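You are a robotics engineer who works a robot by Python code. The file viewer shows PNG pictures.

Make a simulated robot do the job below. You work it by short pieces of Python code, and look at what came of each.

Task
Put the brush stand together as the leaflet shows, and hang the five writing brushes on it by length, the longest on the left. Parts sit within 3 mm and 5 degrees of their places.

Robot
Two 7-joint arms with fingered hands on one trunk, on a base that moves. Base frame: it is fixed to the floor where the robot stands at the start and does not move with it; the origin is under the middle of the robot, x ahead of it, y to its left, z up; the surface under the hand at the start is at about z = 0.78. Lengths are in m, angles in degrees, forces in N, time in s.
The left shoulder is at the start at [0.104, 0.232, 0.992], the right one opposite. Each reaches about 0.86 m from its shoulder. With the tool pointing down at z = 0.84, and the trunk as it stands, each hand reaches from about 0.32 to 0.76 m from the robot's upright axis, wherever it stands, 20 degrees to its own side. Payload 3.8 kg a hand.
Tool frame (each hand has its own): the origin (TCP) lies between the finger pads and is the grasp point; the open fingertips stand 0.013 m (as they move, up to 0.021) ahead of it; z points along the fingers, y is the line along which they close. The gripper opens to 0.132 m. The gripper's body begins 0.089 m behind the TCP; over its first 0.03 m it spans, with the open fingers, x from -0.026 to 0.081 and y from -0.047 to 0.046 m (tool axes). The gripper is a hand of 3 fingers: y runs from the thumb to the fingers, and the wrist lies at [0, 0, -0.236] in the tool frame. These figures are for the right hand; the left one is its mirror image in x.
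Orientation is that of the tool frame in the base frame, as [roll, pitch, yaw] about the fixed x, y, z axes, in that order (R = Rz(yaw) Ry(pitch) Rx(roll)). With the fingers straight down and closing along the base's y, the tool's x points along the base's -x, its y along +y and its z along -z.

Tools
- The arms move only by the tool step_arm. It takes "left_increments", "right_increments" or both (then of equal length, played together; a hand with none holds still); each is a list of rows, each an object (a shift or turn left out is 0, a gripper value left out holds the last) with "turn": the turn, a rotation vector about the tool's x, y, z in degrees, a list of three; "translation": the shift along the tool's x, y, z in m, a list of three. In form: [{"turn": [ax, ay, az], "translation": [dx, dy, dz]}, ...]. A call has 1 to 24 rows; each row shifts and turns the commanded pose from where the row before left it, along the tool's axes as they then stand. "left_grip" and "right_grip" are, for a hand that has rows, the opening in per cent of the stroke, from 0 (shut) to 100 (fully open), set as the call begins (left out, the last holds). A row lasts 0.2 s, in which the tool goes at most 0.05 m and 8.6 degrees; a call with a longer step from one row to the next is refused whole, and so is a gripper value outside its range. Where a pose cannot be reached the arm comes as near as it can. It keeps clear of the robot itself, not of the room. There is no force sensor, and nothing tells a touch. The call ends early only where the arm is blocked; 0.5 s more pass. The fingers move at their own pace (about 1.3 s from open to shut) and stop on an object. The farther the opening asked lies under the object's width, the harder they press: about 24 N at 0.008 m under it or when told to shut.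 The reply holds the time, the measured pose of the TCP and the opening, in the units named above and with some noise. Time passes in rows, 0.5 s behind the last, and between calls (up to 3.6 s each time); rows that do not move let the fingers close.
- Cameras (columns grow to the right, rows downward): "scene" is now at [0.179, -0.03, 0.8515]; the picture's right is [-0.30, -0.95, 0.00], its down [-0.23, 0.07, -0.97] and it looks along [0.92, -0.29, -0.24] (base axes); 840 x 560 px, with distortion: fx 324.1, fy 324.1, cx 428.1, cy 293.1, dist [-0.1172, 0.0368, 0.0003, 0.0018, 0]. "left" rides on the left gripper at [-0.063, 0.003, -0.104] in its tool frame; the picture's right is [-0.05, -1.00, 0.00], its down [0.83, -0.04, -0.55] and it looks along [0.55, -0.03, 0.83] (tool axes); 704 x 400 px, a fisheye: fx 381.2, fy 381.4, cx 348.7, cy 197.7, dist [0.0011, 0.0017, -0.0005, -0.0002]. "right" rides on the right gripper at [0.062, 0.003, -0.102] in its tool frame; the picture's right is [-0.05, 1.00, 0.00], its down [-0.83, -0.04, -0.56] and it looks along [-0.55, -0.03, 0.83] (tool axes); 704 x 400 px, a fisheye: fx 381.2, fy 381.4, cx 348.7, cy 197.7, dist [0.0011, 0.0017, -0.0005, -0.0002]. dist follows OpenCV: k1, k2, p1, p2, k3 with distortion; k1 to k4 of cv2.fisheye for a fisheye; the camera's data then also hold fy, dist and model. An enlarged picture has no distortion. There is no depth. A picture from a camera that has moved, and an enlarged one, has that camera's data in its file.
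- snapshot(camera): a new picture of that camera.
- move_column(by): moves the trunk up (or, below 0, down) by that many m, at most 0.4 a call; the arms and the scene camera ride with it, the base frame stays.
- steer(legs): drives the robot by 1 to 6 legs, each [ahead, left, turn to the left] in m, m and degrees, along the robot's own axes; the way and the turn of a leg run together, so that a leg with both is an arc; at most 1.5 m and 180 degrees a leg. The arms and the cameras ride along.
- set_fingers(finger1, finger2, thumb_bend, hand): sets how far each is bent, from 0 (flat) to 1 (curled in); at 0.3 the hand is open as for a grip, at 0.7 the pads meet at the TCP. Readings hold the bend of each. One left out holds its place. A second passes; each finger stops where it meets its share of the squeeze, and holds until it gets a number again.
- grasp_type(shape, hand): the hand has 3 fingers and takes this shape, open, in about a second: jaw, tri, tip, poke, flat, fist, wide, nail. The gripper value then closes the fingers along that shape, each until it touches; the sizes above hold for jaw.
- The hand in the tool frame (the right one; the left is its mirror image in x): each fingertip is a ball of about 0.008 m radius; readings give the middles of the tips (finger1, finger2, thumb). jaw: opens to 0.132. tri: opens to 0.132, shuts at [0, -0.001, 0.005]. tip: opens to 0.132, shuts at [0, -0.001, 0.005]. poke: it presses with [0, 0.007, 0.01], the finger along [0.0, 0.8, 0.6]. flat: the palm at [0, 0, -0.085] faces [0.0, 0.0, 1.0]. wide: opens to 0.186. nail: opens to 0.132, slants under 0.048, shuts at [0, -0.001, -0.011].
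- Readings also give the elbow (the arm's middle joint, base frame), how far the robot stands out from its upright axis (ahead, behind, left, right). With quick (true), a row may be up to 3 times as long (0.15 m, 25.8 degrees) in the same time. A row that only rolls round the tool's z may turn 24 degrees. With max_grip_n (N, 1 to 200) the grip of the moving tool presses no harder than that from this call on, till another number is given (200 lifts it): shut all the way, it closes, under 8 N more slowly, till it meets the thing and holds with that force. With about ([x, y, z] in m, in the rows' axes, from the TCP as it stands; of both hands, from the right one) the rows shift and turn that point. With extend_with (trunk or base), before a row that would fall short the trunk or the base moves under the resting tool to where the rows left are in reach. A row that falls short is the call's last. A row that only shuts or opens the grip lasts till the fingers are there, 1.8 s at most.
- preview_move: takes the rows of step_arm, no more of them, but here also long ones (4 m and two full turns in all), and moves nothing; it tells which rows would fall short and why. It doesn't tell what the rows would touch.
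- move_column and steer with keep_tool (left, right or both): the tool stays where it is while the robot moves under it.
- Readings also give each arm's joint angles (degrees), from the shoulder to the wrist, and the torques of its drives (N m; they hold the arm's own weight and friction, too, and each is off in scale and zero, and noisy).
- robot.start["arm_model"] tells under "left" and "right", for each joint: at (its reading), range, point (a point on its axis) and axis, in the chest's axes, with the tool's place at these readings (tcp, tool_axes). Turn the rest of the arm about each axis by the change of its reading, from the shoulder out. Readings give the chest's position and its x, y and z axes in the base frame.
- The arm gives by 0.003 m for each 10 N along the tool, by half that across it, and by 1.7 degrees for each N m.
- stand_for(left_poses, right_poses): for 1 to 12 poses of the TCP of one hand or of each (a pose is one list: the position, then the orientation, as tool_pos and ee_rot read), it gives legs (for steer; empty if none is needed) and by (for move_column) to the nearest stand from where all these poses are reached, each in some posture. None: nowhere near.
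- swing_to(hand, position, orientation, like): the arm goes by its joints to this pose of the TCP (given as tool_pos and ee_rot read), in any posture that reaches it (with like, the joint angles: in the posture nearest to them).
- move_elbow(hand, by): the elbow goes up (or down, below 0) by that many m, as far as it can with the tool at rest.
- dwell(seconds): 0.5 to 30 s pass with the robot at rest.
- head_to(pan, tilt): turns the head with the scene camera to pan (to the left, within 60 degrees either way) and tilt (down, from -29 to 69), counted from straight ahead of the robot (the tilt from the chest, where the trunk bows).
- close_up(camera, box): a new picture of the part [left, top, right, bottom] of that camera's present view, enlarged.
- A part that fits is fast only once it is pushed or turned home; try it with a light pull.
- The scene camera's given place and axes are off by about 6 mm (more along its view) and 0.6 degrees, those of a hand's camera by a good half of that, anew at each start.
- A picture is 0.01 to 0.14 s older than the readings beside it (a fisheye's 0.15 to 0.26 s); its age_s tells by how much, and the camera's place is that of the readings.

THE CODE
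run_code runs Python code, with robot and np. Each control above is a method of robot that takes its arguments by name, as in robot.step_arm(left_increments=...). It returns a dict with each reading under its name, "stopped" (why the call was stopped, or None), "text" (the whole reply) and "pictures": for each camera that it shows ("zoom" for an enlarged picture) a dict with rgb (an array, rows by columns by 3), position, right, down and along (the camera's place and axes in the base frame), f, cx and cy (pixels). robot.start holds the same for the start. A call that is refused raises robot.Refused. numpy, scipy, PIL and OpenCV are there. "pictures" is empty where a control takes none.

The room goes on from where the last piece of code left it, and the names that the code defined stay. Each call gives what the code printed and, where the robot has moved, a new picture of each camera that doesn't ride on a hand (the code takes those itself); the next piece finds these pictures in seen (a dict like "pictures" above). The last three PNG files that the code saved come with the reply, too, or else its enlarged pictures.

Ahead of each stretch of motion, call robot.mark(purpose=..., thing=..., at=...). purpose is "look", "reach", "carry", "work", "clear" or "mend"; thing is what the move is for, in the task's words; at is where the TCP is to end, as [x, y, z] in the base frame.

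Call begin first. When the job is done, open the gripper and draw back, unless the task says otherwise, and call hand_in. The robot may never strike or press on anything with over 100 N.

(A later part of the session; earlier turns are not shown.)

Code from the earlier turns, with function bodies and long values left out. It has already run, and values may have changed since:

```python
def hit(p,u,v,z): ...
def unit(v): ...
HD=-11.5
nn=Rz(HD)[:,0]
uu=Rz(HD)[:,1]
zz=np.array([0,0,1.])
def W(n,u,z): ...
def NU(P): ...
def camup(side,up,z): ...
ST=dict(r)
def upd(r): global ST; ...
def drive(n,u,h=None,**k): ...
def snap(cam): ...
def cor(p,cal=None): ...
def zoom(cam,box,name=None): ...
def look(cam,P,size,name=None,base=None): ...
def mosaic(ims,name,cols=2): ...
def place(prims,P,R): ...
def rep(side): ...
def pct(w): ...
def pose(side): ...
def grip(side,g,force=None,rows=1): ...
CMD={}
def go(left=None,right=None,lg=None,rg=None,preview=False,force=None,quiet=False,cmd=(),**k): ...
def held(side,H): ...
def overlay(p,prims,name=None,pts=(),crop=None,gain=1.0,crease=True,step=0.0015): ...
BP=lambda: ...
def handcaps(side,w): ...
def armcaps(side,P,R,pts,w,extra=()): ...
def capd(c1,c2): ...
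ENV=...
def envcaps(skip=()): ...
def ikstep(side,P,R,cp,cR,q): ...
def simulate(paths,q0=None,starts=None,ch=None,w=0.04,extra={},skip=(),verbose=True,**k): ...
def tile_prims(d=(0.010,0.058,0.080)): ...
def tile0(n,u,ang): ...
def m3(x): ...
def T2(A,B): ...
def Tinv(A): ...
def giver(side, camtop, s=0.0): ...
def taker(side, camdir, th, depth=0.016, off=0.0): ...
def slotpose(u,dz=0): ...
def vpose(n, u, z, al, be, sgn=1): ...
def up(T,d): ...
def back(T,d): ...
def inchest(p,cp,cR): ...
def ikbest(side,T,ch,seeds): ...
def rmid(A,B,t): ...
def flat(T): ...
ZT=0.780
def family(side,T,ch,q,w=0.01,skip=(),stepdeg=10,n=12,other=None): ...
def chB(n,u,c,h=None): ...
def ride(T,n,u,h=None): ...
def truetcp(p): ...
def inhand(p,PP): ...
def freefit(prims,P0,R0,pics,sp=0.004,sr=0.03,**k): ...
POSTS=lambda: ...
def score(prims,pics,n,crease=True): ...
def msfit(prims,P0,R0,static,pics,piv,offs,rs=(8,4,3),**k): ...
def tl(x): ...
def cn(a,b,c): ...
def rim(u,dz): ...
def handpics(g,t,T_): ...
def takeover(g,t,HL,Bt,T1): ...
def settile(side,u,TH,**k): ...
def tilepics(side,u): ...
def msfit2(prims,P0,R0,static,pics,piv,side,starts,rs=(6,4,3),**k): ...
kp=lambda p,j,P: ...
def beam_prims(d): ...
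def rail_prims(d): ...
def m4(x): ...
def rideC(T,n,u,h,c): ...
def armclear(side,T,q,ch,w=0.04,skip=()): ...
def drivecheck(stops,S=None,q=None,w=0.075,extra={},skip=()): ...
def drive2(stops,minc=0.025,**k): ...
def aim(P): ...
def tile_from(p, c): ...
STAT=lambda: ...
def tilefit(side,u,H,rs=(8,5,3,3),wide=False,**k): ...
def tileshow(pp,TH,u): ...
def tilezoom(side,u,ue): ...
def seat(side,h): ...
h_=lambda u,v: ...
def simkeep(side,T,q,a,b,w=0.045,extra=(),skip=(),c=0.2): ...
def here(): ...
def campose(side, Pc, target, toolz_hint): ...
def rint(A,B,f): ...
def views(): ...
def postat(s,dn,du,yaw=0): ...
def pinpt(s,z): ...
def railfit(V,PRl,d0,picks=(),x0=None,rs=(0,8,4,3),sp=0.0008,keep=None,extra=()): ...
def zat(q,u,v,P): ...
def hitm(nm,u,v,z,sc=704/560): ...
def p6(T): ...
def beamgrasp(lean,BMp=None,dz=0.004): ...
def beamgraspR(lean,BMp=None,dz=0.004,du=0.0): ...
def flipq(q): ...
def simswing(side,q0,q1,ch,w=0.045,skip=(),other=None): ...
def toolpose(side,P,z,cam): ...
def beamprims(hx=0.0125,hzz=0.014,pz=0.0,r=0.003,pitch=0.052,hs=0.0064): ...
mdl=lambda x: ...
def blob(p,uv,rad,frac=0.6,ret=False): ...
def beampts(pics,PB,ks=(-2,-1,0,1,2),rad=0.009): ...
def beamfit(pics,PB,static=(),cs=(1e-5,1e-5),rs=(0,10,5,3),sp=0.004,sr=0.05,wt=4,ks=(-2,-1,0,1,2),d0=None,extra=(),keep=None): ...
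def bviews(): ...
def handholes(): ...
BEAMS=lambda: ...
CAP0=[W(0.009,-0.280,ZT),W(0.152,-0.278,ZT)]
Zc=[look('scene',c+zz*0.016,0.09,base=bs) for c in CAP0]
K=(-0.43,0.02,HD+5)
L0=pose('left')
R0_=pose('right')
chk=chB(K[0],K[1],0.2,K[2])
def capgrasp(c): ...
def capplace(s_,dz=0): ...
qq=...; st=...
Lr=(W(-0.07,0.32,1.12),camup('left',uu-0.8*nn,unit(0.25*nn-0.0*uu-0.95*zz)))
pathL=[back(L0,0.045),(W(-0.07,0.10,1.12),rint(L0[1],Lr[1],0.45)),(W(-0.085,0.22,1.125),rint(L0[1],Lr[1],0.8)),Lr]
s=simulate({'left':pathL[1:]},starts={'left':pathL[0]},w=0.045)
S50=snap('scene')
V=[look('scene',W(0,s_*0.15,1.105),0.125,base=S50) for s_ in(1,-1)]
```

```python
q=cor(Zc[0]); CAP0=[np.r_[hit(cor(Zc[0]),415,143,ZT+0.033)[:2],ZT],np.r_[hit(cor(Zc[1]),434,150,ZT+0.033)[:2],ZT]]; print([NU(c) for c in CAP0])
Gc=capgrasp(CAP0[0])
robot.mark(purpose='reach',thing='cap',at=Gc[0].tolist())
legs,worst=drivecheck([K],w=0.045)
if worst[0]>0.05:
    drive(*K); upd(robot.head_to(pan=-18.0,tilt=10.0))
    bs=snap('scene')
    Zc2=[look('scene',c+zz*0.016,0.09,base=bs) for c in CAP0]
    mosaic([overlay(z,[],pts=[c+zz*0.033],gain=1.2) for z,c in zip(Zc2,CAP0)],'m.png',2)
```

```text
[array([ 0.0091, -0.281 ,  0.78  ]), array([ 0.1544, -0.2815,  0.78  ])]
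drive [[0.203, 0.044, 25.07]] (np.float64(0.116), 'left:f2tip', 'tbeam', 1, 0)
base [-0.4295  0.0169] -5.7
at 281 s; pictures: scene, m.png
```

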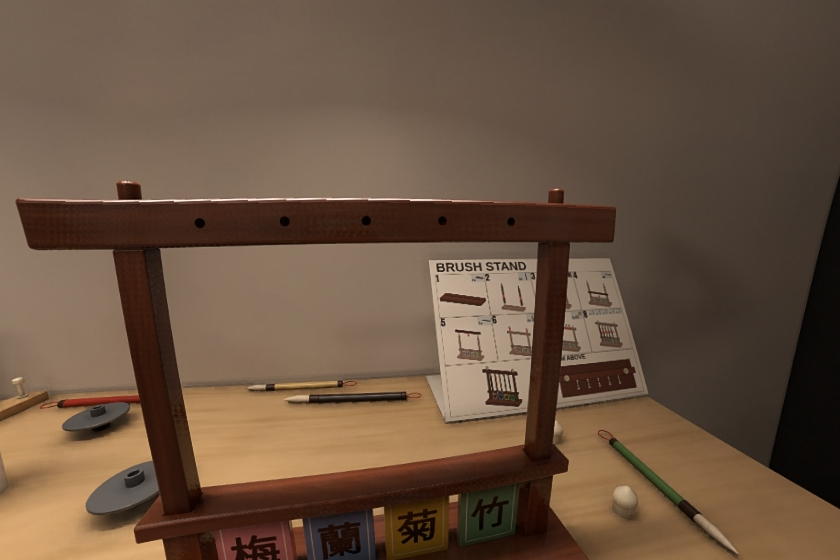

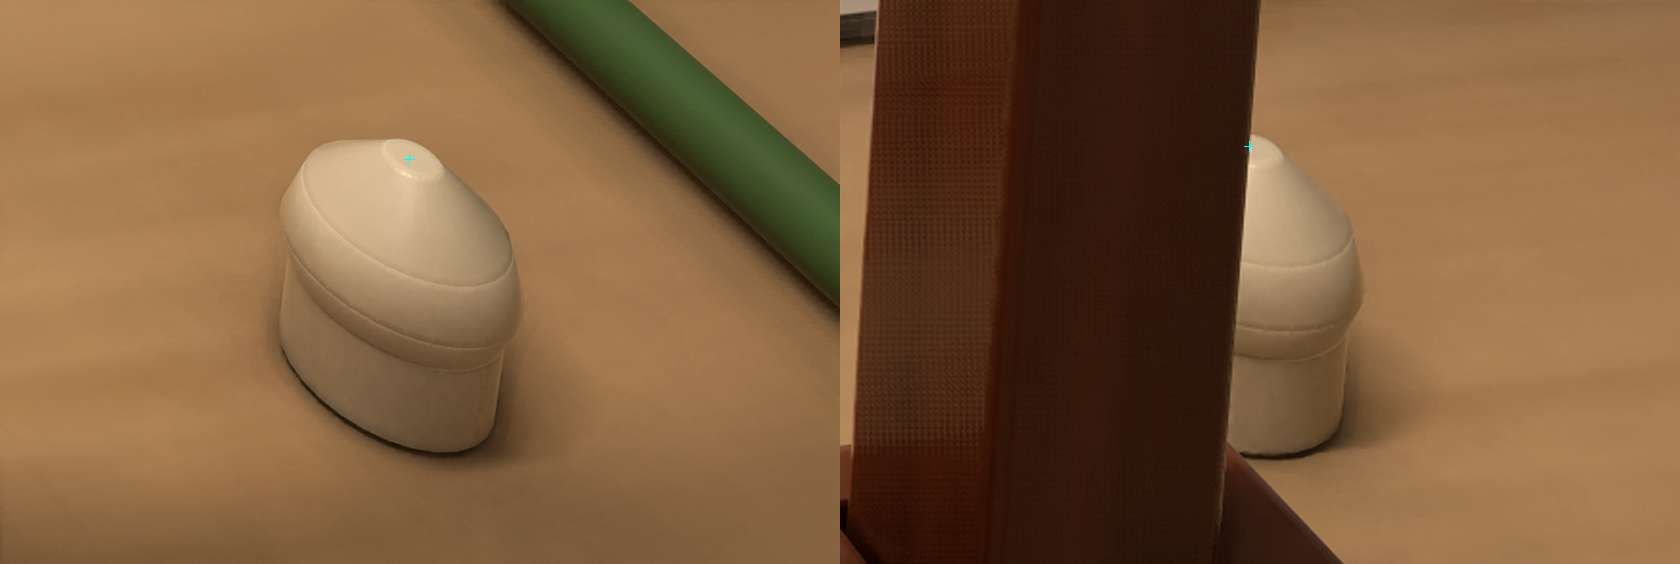

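```python
path=[(Gc[0]+zz*0.12-uu*0.025-nn*0.02,Gc[1]),up(Gc,0.04)]
a=simulate({'right':path+[Gc]},w=0.04)
def capprims(): return [('cyl',(0,0,0.007),np.eye(3),(0.012,0.012,0.007)),('circ',(0,0,0.033),np.eye(3),(0.0033,0.0033,0)),('circ',(0,0,0.0243),np.eye(3),(0.0118,0.0118,0)),('circ',(0,0,0.018),np.eye(3),(0.013,0.013,0))]
CAPM=capprims()
if a['env'][0]>0.025 and a['err']<0.001:
    e=go(right=path,rg=pct(0.038))
    Zh=look('right',CAP0[0]+zz*0.016,0.07)
    R51=snap('right')
    mosaic([overlay(Zh,place(CAPM,CAP0[0],np.eye(3))),overlay(R51,[])],'m.png',2)
```

```text
n 12 ikerr 0.0 env (np.float64(0.038), 'right', 'fore1', 'tbeam', 9) self (np.float64(0.354), 'upper', 'upper', 0) margin {'right': (5, 2)} {'right': ([61.0, 76.0, -73.0, 106.0, 79.0, -68.0, -2.0], [-0.19, -0.48, 1.15])}
right tcp nuz [ 0.0066 -0.2833  0.8346] z [-0.002  0.001 -1.   ] x [-0.796  0.605  0.002] w 0.0377 q [63.3, 78.8, -71.1, 108.7, 82.7, -71.1, -2.2] elb [-0.191 -0.485  1.168]
   err mm [-1.4 -0.8 -0.9] deg [ 0.03  0.1  -0.36] tq [10.06, 8.96, 6.34, 0.81, -0.12, 0.05, -0.01] t 283.1
at 283 s; pictures: scene, m.png
```

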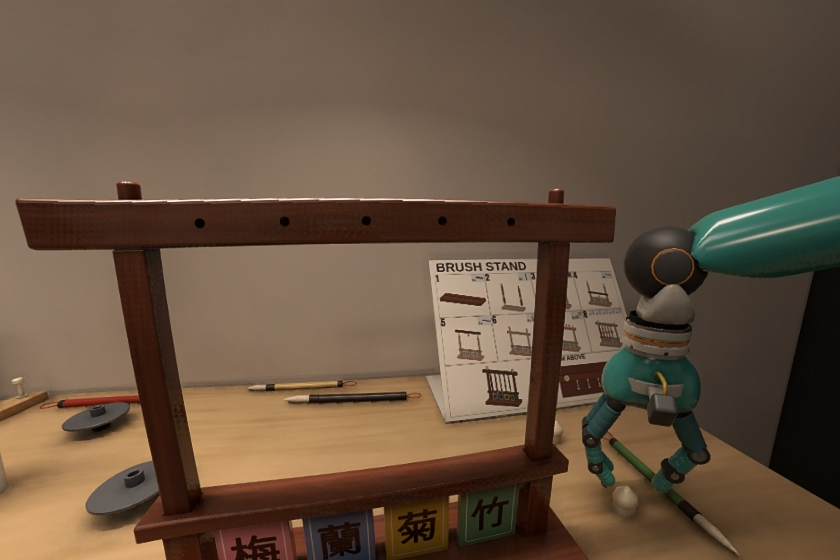

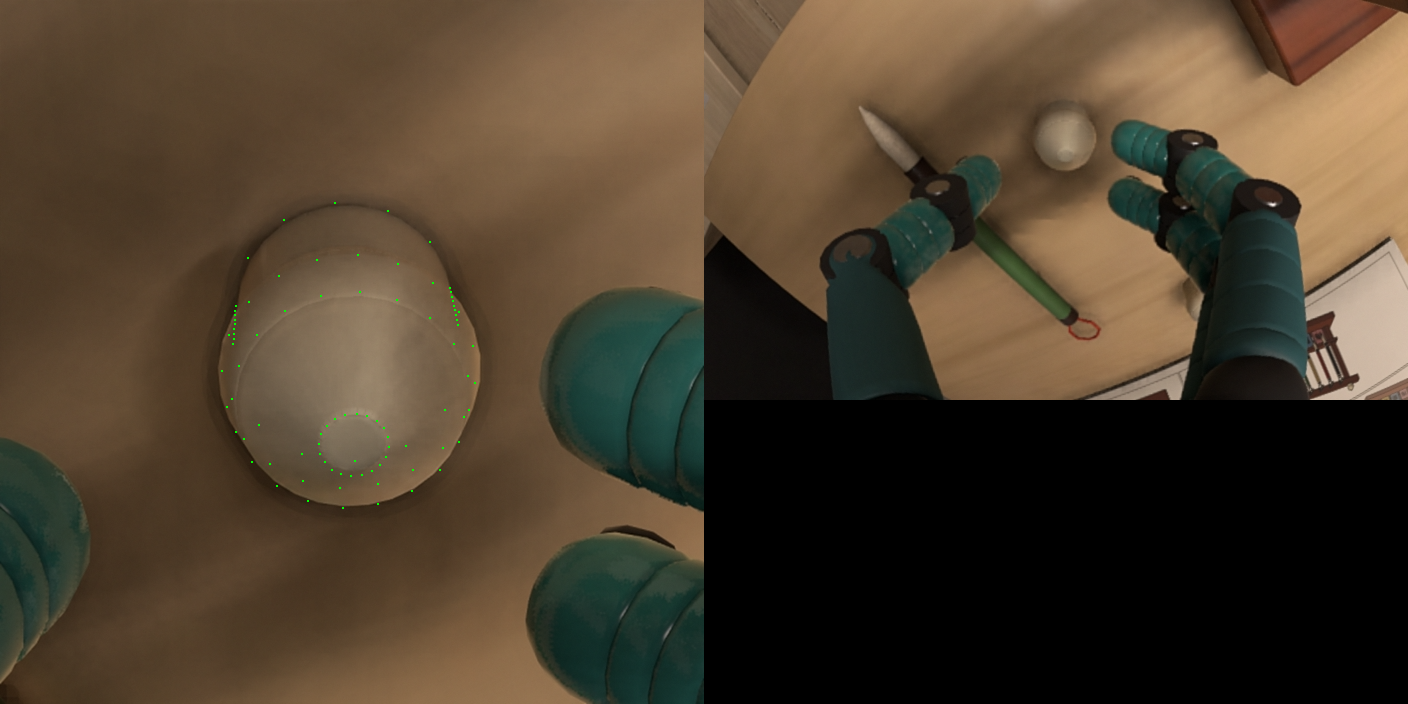

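```python
e=go(right=[up(Gc,0.012),Gc],v=0.02)
if e<0.003:
    grip('right',pct(0.010),force=14); rep('right')
    Zg1=zoom('right',[280,110,440,270])
    Pc=pose('right'); Hc=(np.array([0,0.0019,Pc[0][2]-ZT]),Pc[1].T)
    Tp=capplace(1,0.027)
    path=[up(Gc,0.05),(Gc[0]+zz*0.3-uu*0.02,Gc[1]),(W(0.0,-0.23,1.2),rint(Gc[1],Tp[1],0.4)),(W(0,0.05,1.185),Tp[1]),Tp]
    b=simulate({'right':path},w=0.025)
    go(right=path,preview=True)
    mosaic([overlay(Zg1,place(CAPM,*held('right',Hc)))],'m.png',1)
```

```text
right tcp nuz [ 0.0076 -0.2827  0.7946] z [-0.003 -0.002 -1.   ] x [-0.802  0.597  0.001] w 0.0377 q [61.5, 75.6, -74.4, 105.3, 79.6, -67.1, -2.7] elb [-0.186 -0.477  1.153]
   err mm [-0.4 -0.2 -0.9] deg [-0.1   0.15  0.23] tq [10.54, 8.72, 6.41, 0.99, -0.1, 0.05, -0.01] t 284.2
right width 0.0179 [[0.0124, 0.0162, 0.005], [-0.0125, 0.0162, 0.0052], [0.0005, -0.015, 0.0022]] [0.66, 0.65, 0.65]
right tcp nuz [ 0.0076 -0.2827  0.7949] z [-0.002 -0.001 -1.   ] x [-0.802  0.597  0.001] w 0.0179 q [61.5, 75.6, -74.3, 105.4, 79.6, -67.1, -2.6] elb [-0.186 -0.474  1.15 ]
n 22 ikerr 0.0 env (np.float64(0.018), 'right', 'f2tip', 'postL', 21) self (np.float64(0.267), 'fore1', 'cam', 21) margin {'right': (4, 6)} {'right': ([126.0, 22.0, -79.0, 63.0, 117.0, -97.0, 75.0], [-0.1, -0.13, 1.35])}
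22 rows every row is in reach
right fingertips at the last pose, as now bent (base frame): [[0.325, 0.041, 1.157], [0.321, 0.018, 1.157], [0.292, 0.036, 1.159]]
at 285 s; pictures: scene, m.png
```

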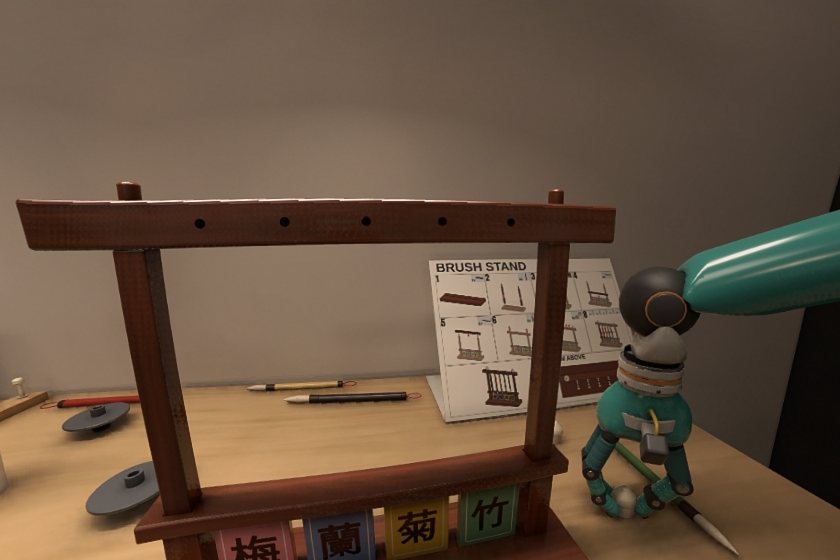

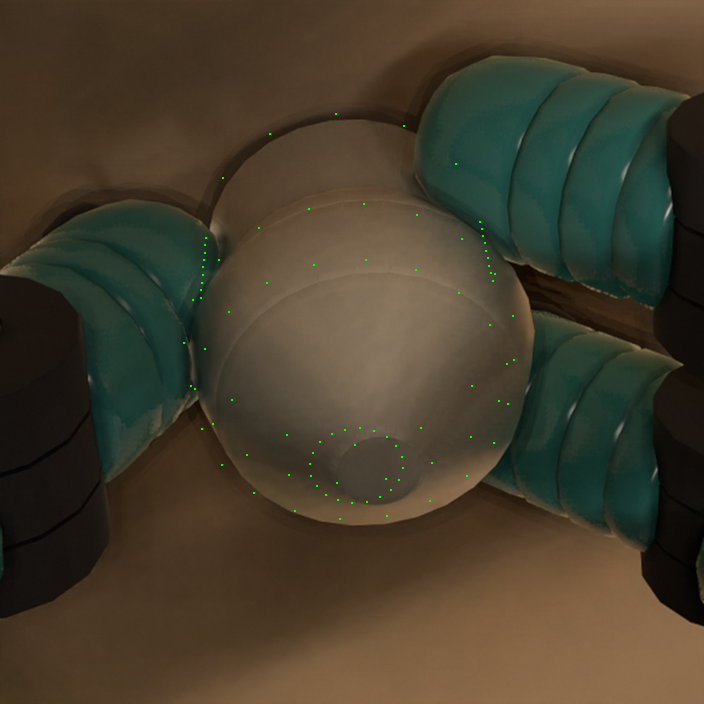

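```python
robot.mark(purpose='carry',thing='cap',at=capplace(1)[0].tolist())
e=go(right=path)
def cviews(s_):
    bs=snap('scene')
    return [look('scene',W(0,s_*0.15,1.147),0.11,base=bs),zoom('right',[265,70,455,260])]
V=cviews(1); PC=held('right',Hc)
mosaic([overlay(z,place(CAPM,*PC)+POSTS()+BEAMS(),gain=1.2) for z in V],'m.png',2)
```

```text
right tcp nuz [-0.0031  0.1495  1.1635] z [ 0.001 -0.    -1.   ] x [-0.002  1.    -0.   ] w 0.0173 q [124.2, 21.6, -75.5, 63.6, 113.6, -99.3, 76.0] elb [-0.099 -0.125  1.341]
   err mm [-1.2 -0.5  0.7] deg [-0.02 -0.04  0.13] tq [14.86, 7.8, 5.81, -1.62, -0.12, 0.05, -0.02] t 290.1
at 290 s; pictures: scene, m.png
```

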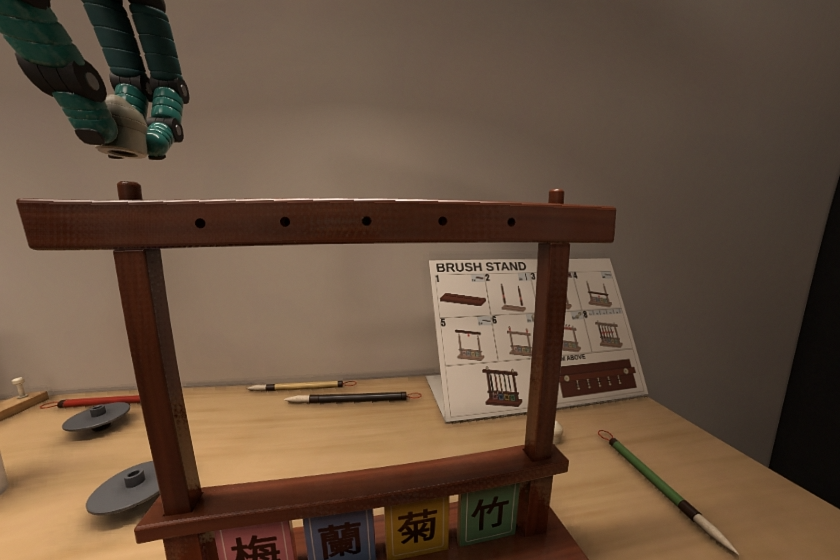

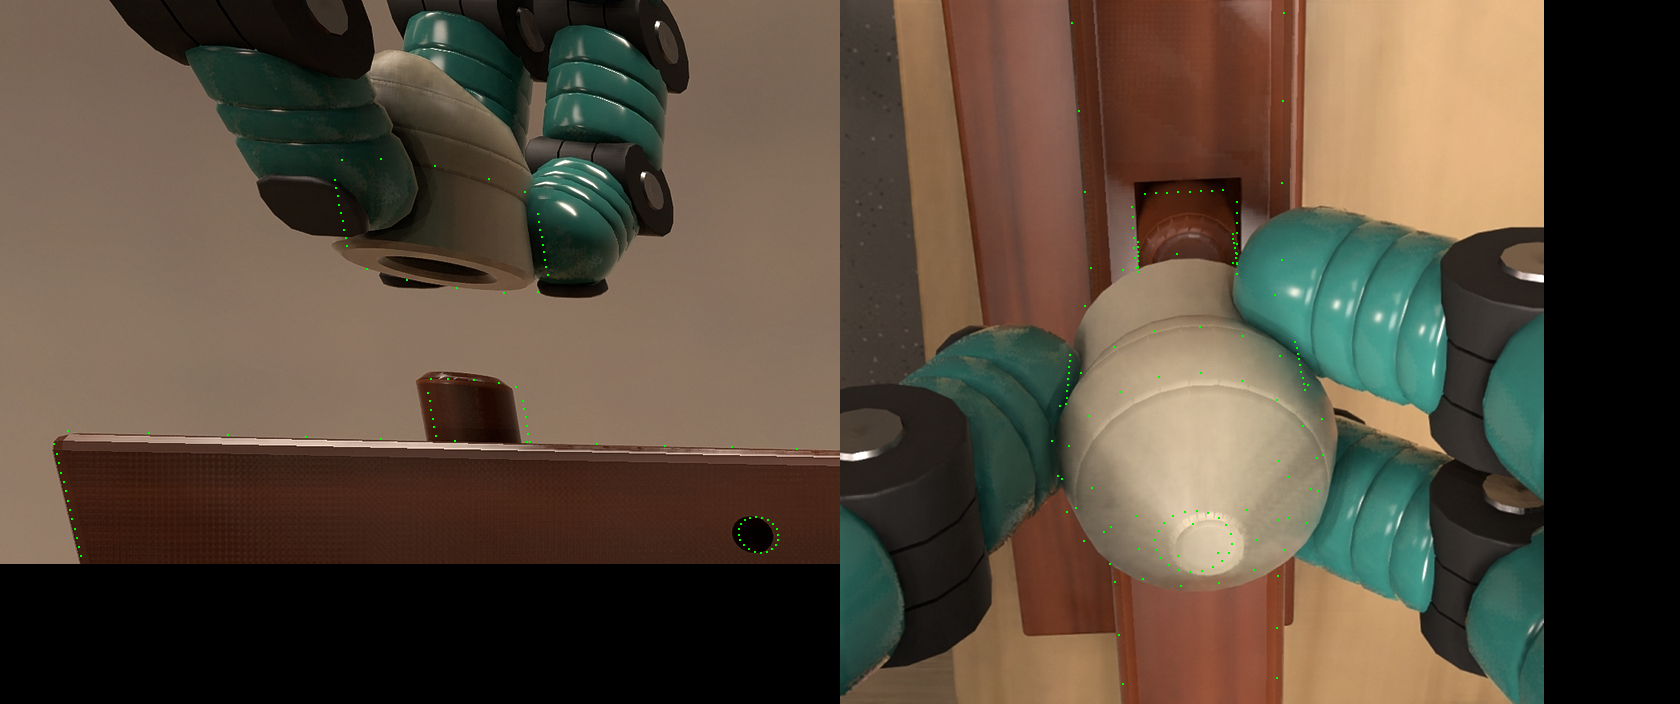

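```python
P0,R0=pose('right'); hb_=Hc[0][2]
Pa=P0+nn*0.00095-uu*0.00045
def atz(P,z): return np.r_[P[:2],z]
e=go(right=[(atz(Pa,1.137+hb_),R0),(atz(Pa,1.1285+hb_),R0)],v=0.006)
V=cviews(1); PC=held('right',Hc)
mosaic([overlay(z,place(CAPM,*PC)+POSTS()+BEAMS(),gain=1.2) for z in V],'m.png',2)
```

```text
right tcp nuz [-0.0007  0.1495  1.1426] z [ 0.001 -0.001 -1.   ] x [-0.004  1.    -0.001] w 0.0174 q [122.2, 22.1, -75.9, 66.5, 112.4, -97.2, 77.2] elb [-0.09  -0.13   1.329]
   err mm [ 1.5  0.5 -0.8] deg [-0.02 -0.01  0.08] tq [14.99, 7.06, 5.69, -1.3, -0.07, -0.07, -0.03] t 291.6
at 292 s; pictures: scene, m.png
```

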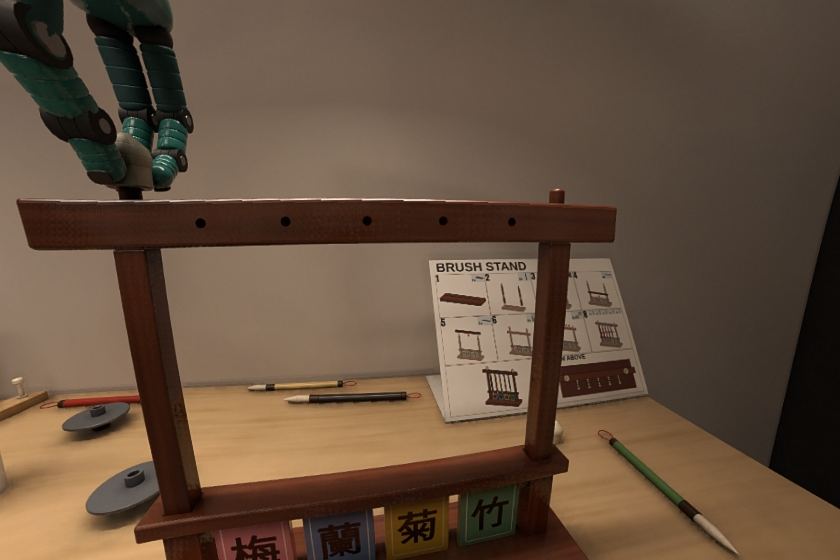

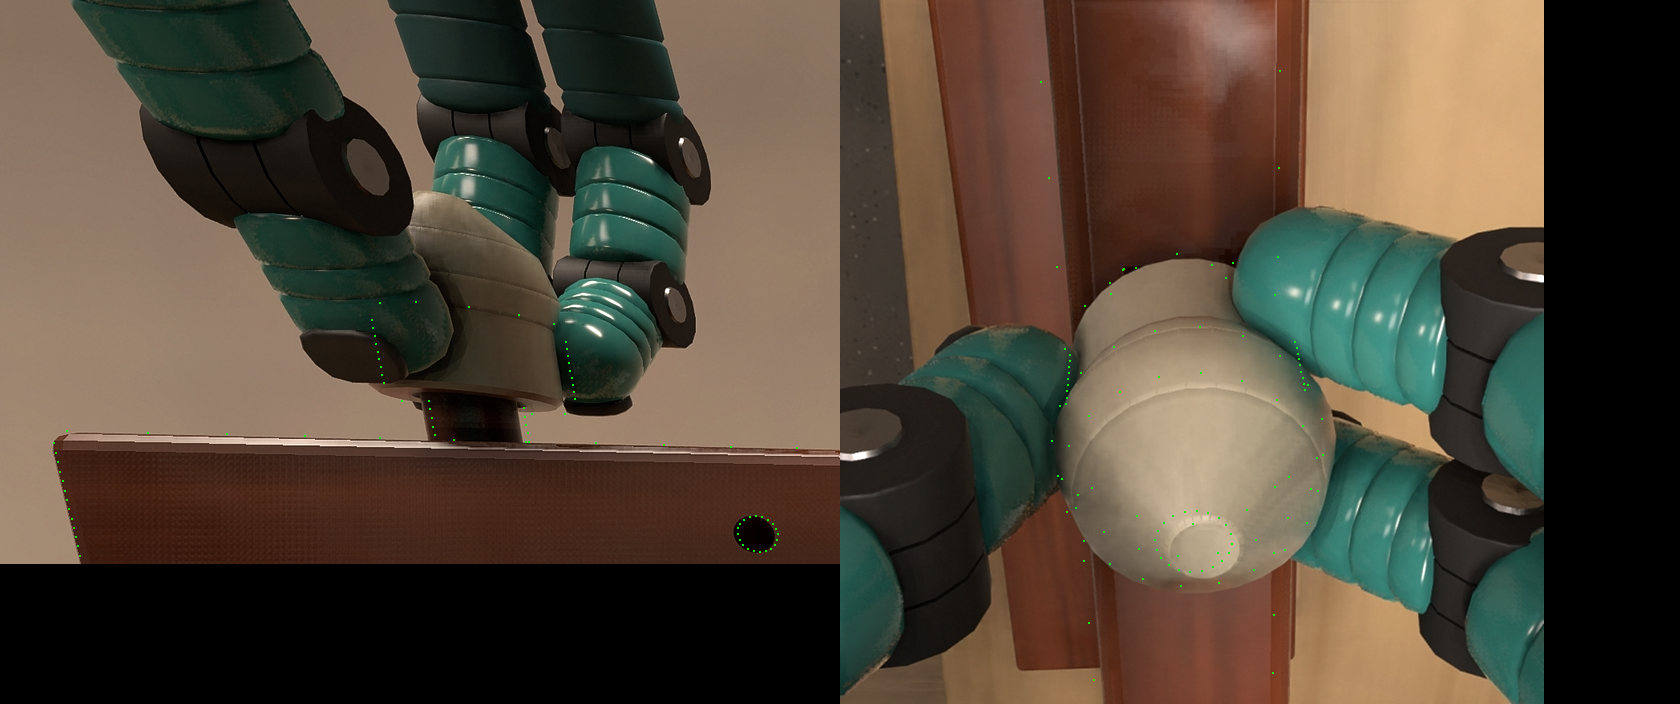

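```python
P0,R0=CMD['right']
e=go(right=[(P0-zz*0.008-nn*0.0006,R0)],cmd=True,v=0.005)
V=cviews(1); PC=held('right',Hc)
mosaic([overlay(z,[],gain=1.2) for z in V],'m.png',2)
```

```text
right tcp nuz [-0.0019  0.1501  1.1344] z [ 0.002 -0.    -1.   ] x [-0.002  1.    -0.   ] w 0.0174 q [122.7, 22.4, -77.4, 67.6, 113.3, -95.8, 77.5] elb [-0.095 -0.131  1.333]
   err mm [ 0.8  1.1 -1.1] deg [ 0.   -0.08 -0.04] tq [14.52, 7.25, 5.63, -1.47, -0.04, 0.01, -0.03] t 292.3
at 292 s; pictures: scene, m.png
```

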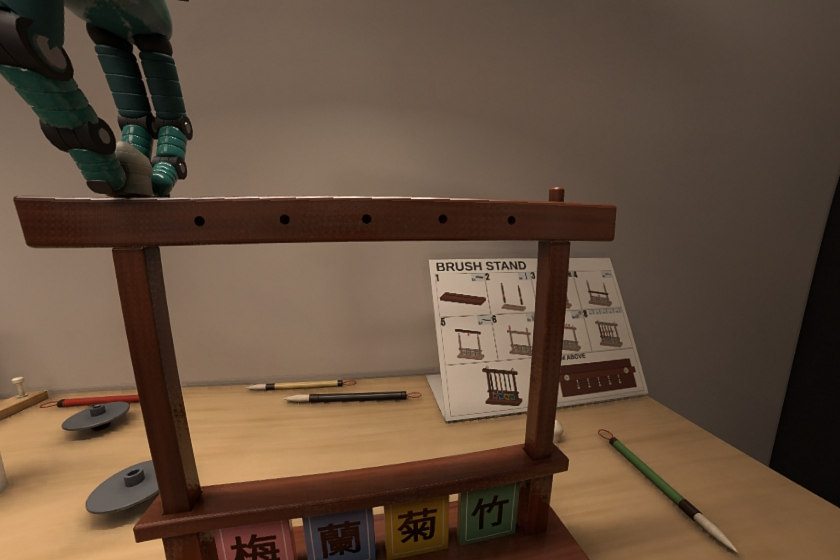

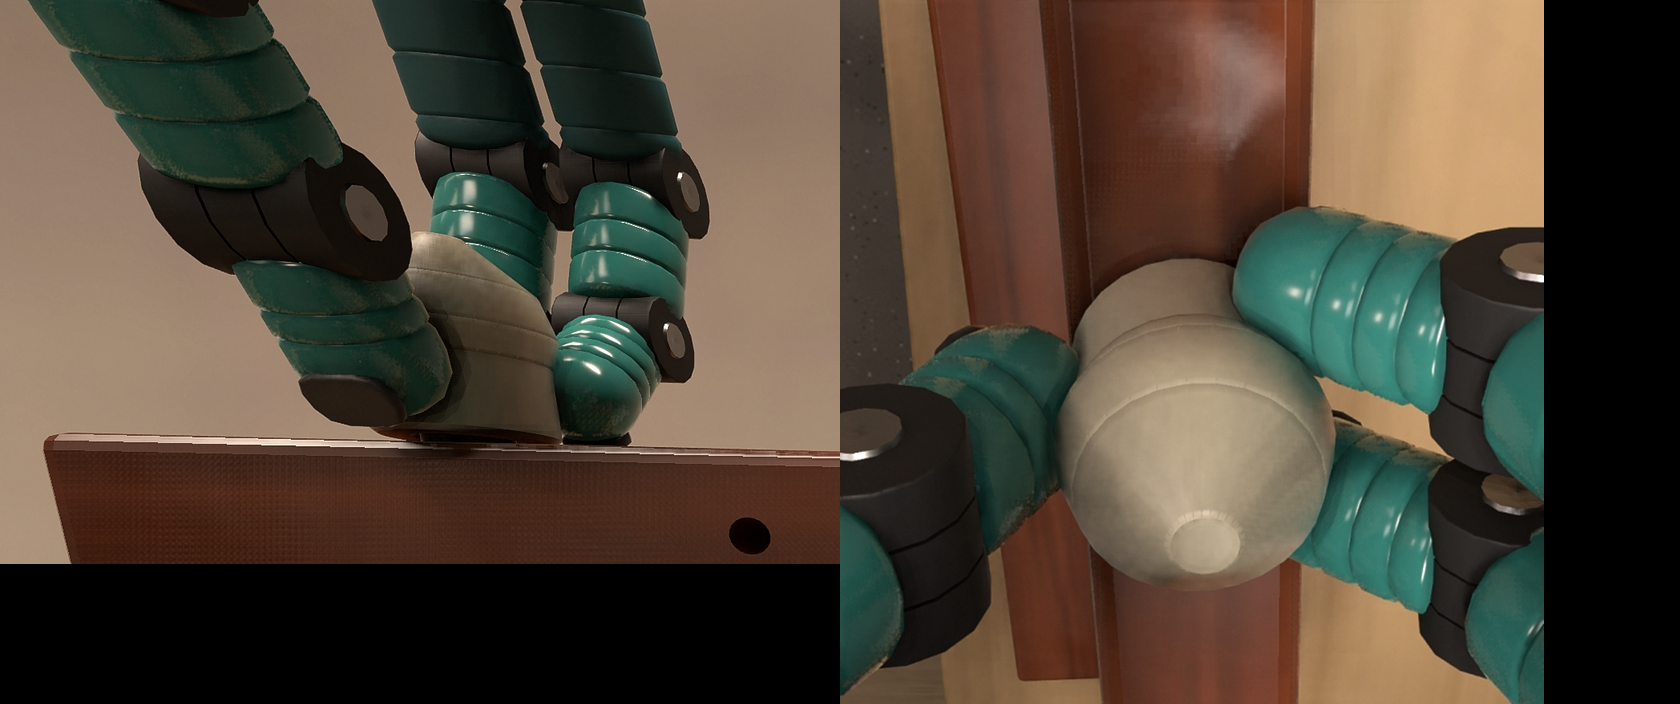

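```python
P0,R0=CMD['right']
e=go(right=[(P0-zz*0.0025,R0)],cmd=True,v=0.005)
V=cviews(1)
mosaic([overlay(z,[],gain=1.2) for z in V],'m.png',2)
```

```text
right tcp nuz [-0.0017  0.1497  1.133 ] z [ 0.004  0.001 -1.   ] x [-0.003  1.     0.001] w 0.0177 q [122.5, 22.5, -77.5, 67.8, 113.1, -95.5, 77.7] elb [-0.09  -0.131  1.327]
   err mm [1.1 0.7 0. ] deg [ 0.09 -0.18  0.01] tq [12.68, 6.4, 4.78, -0.97, -0.01, -0.01, -0.04] t 293.0
at 293 s; pictures: scene, m.png
```

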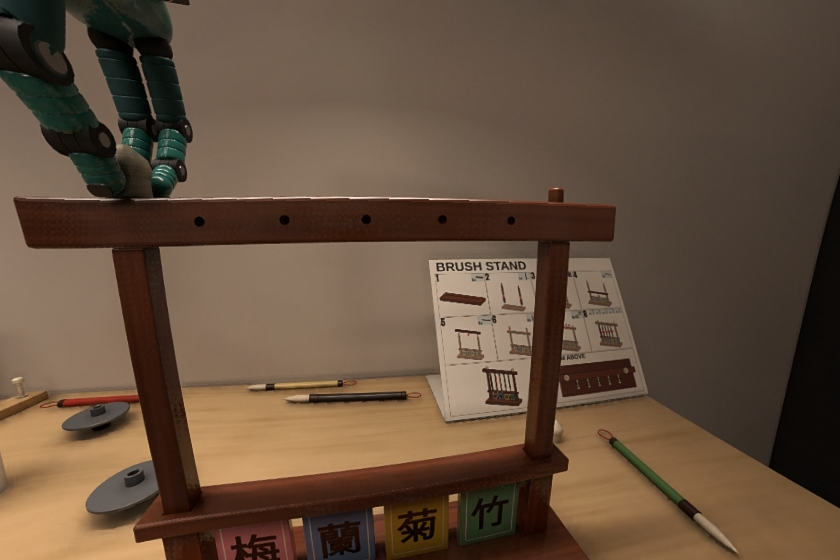

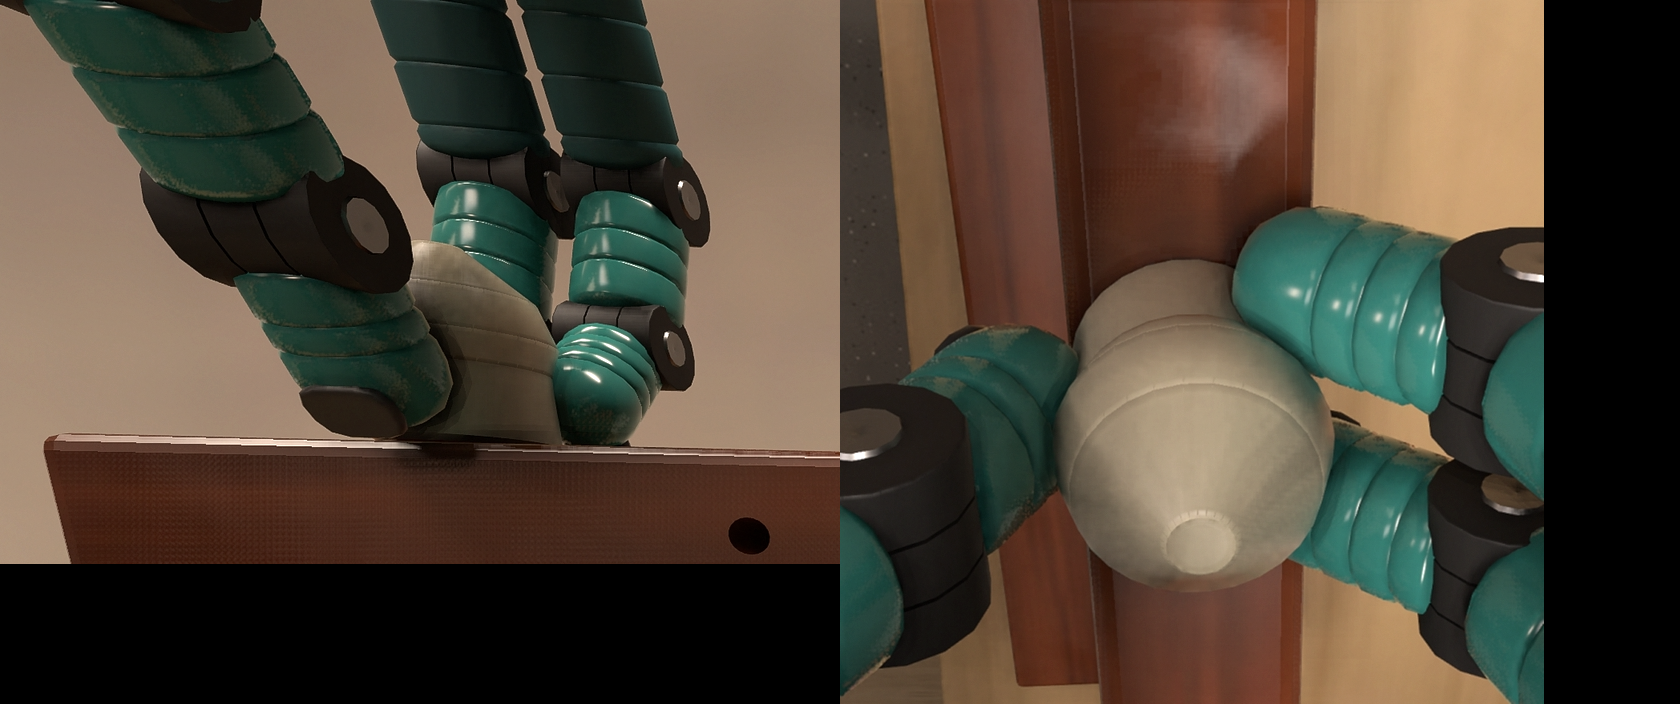

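```python
ENV['capL']=(W(0,0.15,1.13),W(0,0.15,1.141),0.013)
P0=pose('right'); Gc=capgrasp(CAP0[1])
path=[up(P0,0.045),(W(0.06,-0.1,1.19),rint(P0[1],Gc[1],0.4)),(Gc[0]+zz*0.33-nn*0.02,rint(P0[1],Gc[1],0.85)),up(Gc,0.12),up(Gc,0.04)]
a=simulate({'right':path[1:]+[Gc]},starts={'right':path[0]},w=0.04)
if a['env'][0]>0.015 and a['err']<0.001:
    robot.mark(purpose='clear',thing='cap',at=path[0][0].tolist())
    grip('right',pct(0.038),force=200)
    robot.mark(purpose='reach',thing='second cap',at=Gc[0].tolist())
    e=go(right=path)
    Zh=look('right',CAP0[1]+zz*0.016,0.07)
    mosaic([overlay(Zh,place(CAPM,CAP0[1],np.eye(3))),overlay(look('scene',W(0,0.15,1.125),0.11),POSTS()+BEAMS())],'m.png',2)
```

```text
n 21 ikerr 0.0 env (np.float64(0.027), 'right', 'f1tip', 'capL', 0) self (np.float64(0.289), 'fore1', 'cam', 0) margin {'right': (12, 6)} {'right': ([79.0, 57.0, -89.0, 64.0, 98.0, -66.0, -26.0], [-0.1, -0.38, 1.15])}
right width 0.0415 [[0.0119, 0.0323, 0.0053], [-0.0116, 0.0278, 0.0049], [0.0001, -0.0284, 0.0041]] [0.55, 0.58, 0.58]
right tcp nuz [ 0.1526 -0.2853  0.8358] z [-0.001 -0.001 -1.   ] x [-0.799  0.602  0.001] w 0.039 q [76.9, 59.7, -79.0, 67.3, 92.6, -73.3, -24.4] elb [-0.11  -0.397  1.158]
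   err mm [-0.7 -2.2  0.3] deg [-0.05  0.08 -0.12] tq [15.32, 8.17, 5.94, 0.02, -0.12, 0.01, -0.02] t 299.5
at 299 s; pictures: scene, m.png
```

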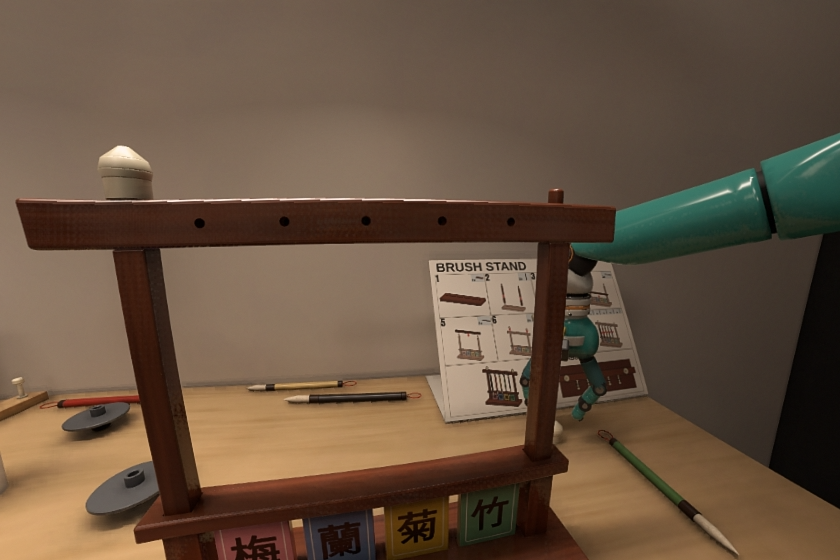

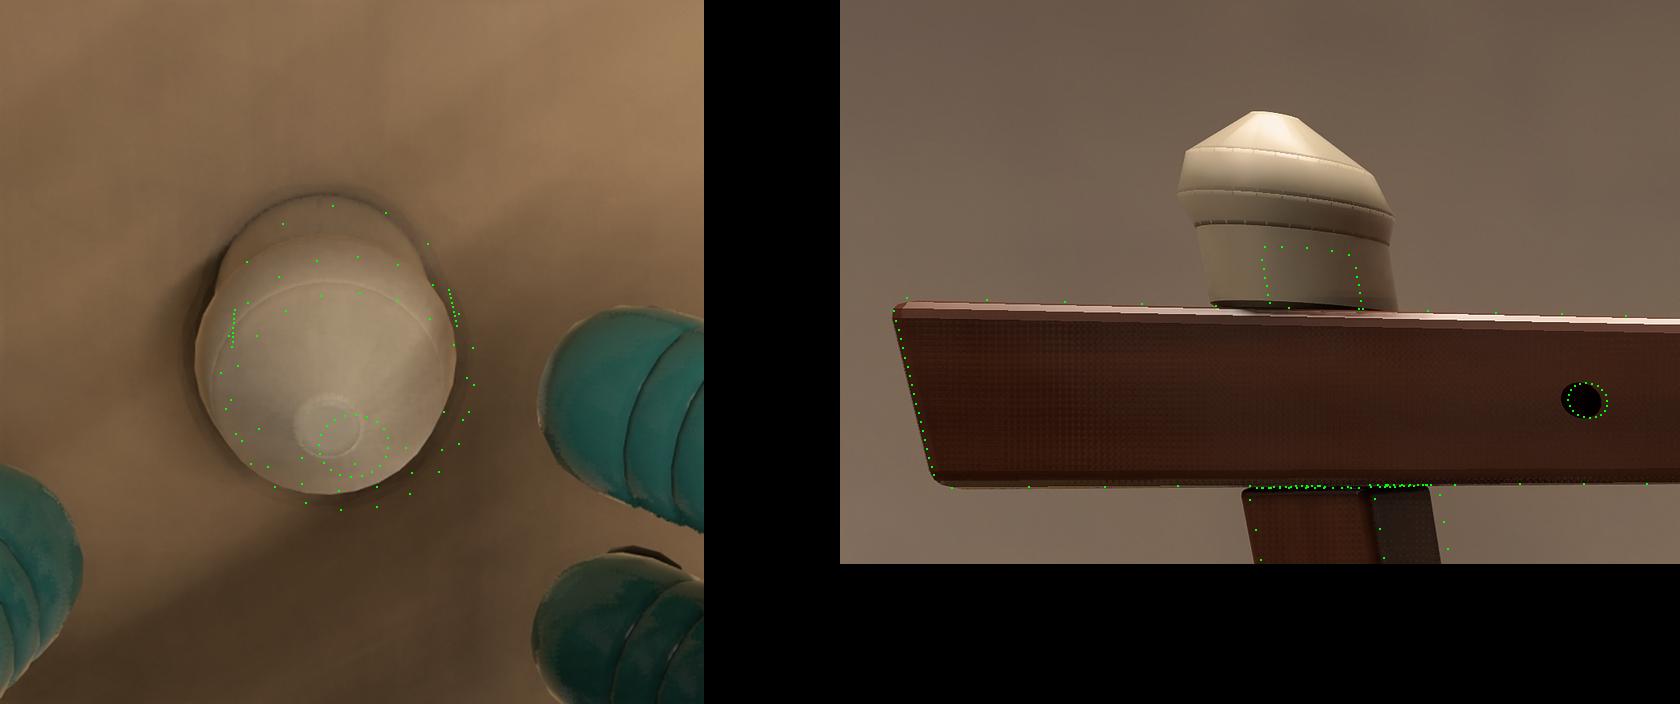

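```python
z=look('scene',W(0,0.15,1.134),0.06)
mosaic([overlay(z,[],gain=1.6),overlay(z,place(CAPM,W(-0.0005,0.151,1.1203),np.eye(3)),gain=1.6)],'m.png',2)
c2=np.r_[hit(cor(Zh),329,427,ZT+0.033)[:2],ZT]; print(NU(c2))
```

```text
[ 0.1514 -0.2821  0.78  ]
at 299 s; pictures: m.png
```

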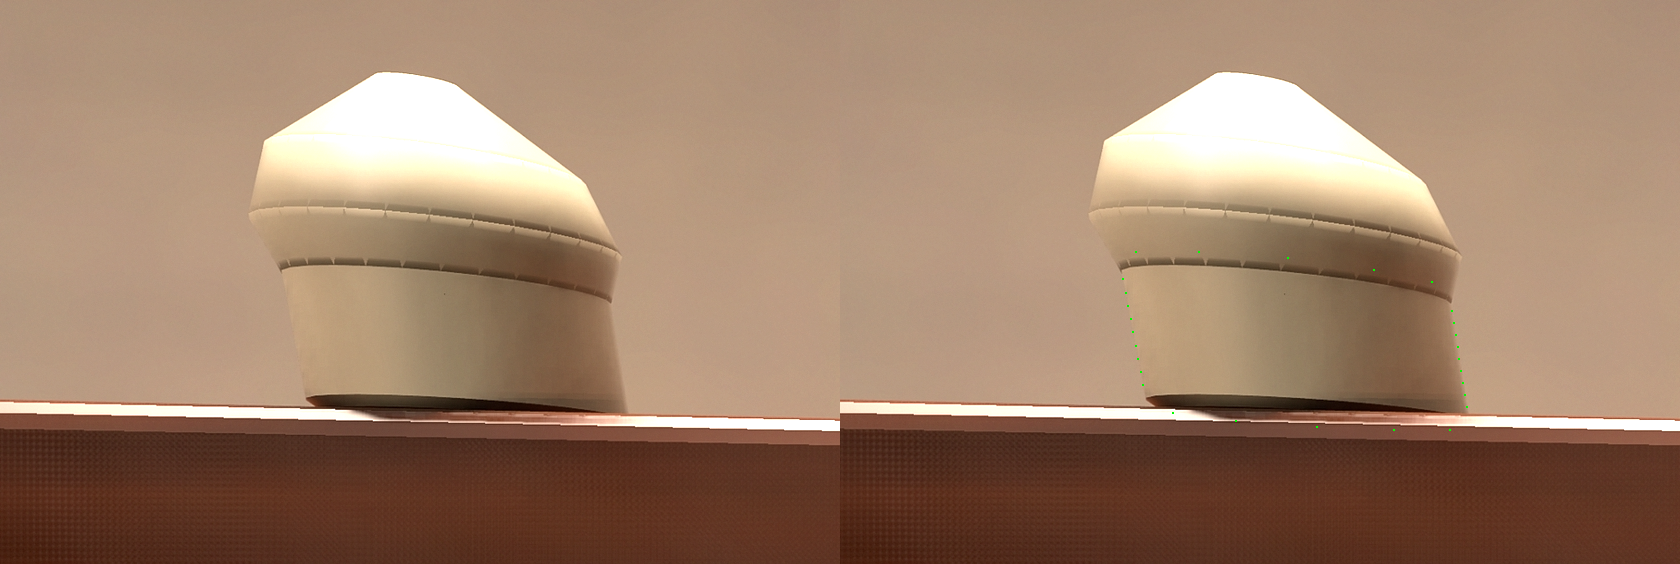

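```python
Gc=capgrasp(c2); Gc=up(Gc,0.0005)
e=go(right=[up(Gc,0.012),Gc],v=0.02)
if e<0.003:
    grip('right',pct(0.010),force=14); rep('right')
    Pc=pose('right'); Hc=(np.array([0,0.0024,Pc[0][2]-ZT]),Pc[1].T)
    Tp=capplace(-1,0.026)
    path=[up(Gc,0.05),(Gc[0]+zz*0.28-nn*0.03,rint(Gc[1],Tp[1],0.3)),(W(0.03,-0.21,1.19),rint(Gc[1],Tp[1],0.85)),Tp]
    b=simulate({'right':path},w=0.025)
    if b['env'][0]>0.012 and b['err']<0.001 and 0.014<ST['right_gripper_width']<0.022:
        robot.mark(purpose='carry',thing='second cap',at=capplace(-1)[0].tolist())
        e=go(right=path)
        V=cviews(-1); PC=held('right',Hc)
        mosaic([overlay(z,place(CAPM,*PC)+POSTS()+BEAMS(),gain=1.2) for z in V],'m.png',2)
```

```text
right tcp nuz [ 0.1512 -0.283   0.7964] z [ 0. -0. -1.] x [-0.798  0.603 -0.001] w 0.039 q [73.6, 56.8, -79.2, 64.7, 91.0, -69.9, -24.7] elb [-0.11  -0.388  1.138]
   err mm [1.  0.5 0.4] deg [-0.02 -0.03 -0.21] tq [15.27, 8.4, 5.66, 0.22, -0.13, 0.05, -0.01] t 300.5
right width 0.0176 [[0.0127, 0.0123, 0.0042], [-0.0124, 0.0167, 0.0047], [0.0007, -0.0158, 0.0026]] [0.67, 0.64, 0.65]
right tcp nuz [ 0.1512 -0.2834  0.797 ] z [ 0.001 -0.001 -1.   ] x [-0.798  0.603 -0.002] w 0.0176 q [73.6, 56.9, -79.2, 64.7, 90.9, -69.9, -24.7] elb [-0.11  -0.388  1.138]
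n 14 ikerr 0.0 env (np.float64(0.017), 'right', 'f1tip', 'postR', 13) self (np.float64(0.35), 'upper', 'upper', 12) margin {'right': (9, 6)} {'right': ([114.0, 72.0, -75.0, 104.0, 116.0, -100.0, 65.0], [-0.15, -0.4, 1.33])}
right tcp nuz [-0.0025 -0.1487  1.1616] z [ 0.004  0.002 -1.   ] x [-0.006  1.     0.002] w 0.0175 q [110.8, 71.2, -70.3, 103.9, 115.0, -102.1, 65.5] elb [-0.144 -0.402  1.322]
   err mm [-0.6  1.3 -0.2] deg [ 0.09 -0.22  0.33] tq [11.8, 2.82, 6.11, -2.05, 0.01, -0.02, -0.1] t 304.8
at 305 s; pictures: scene, m.png
```

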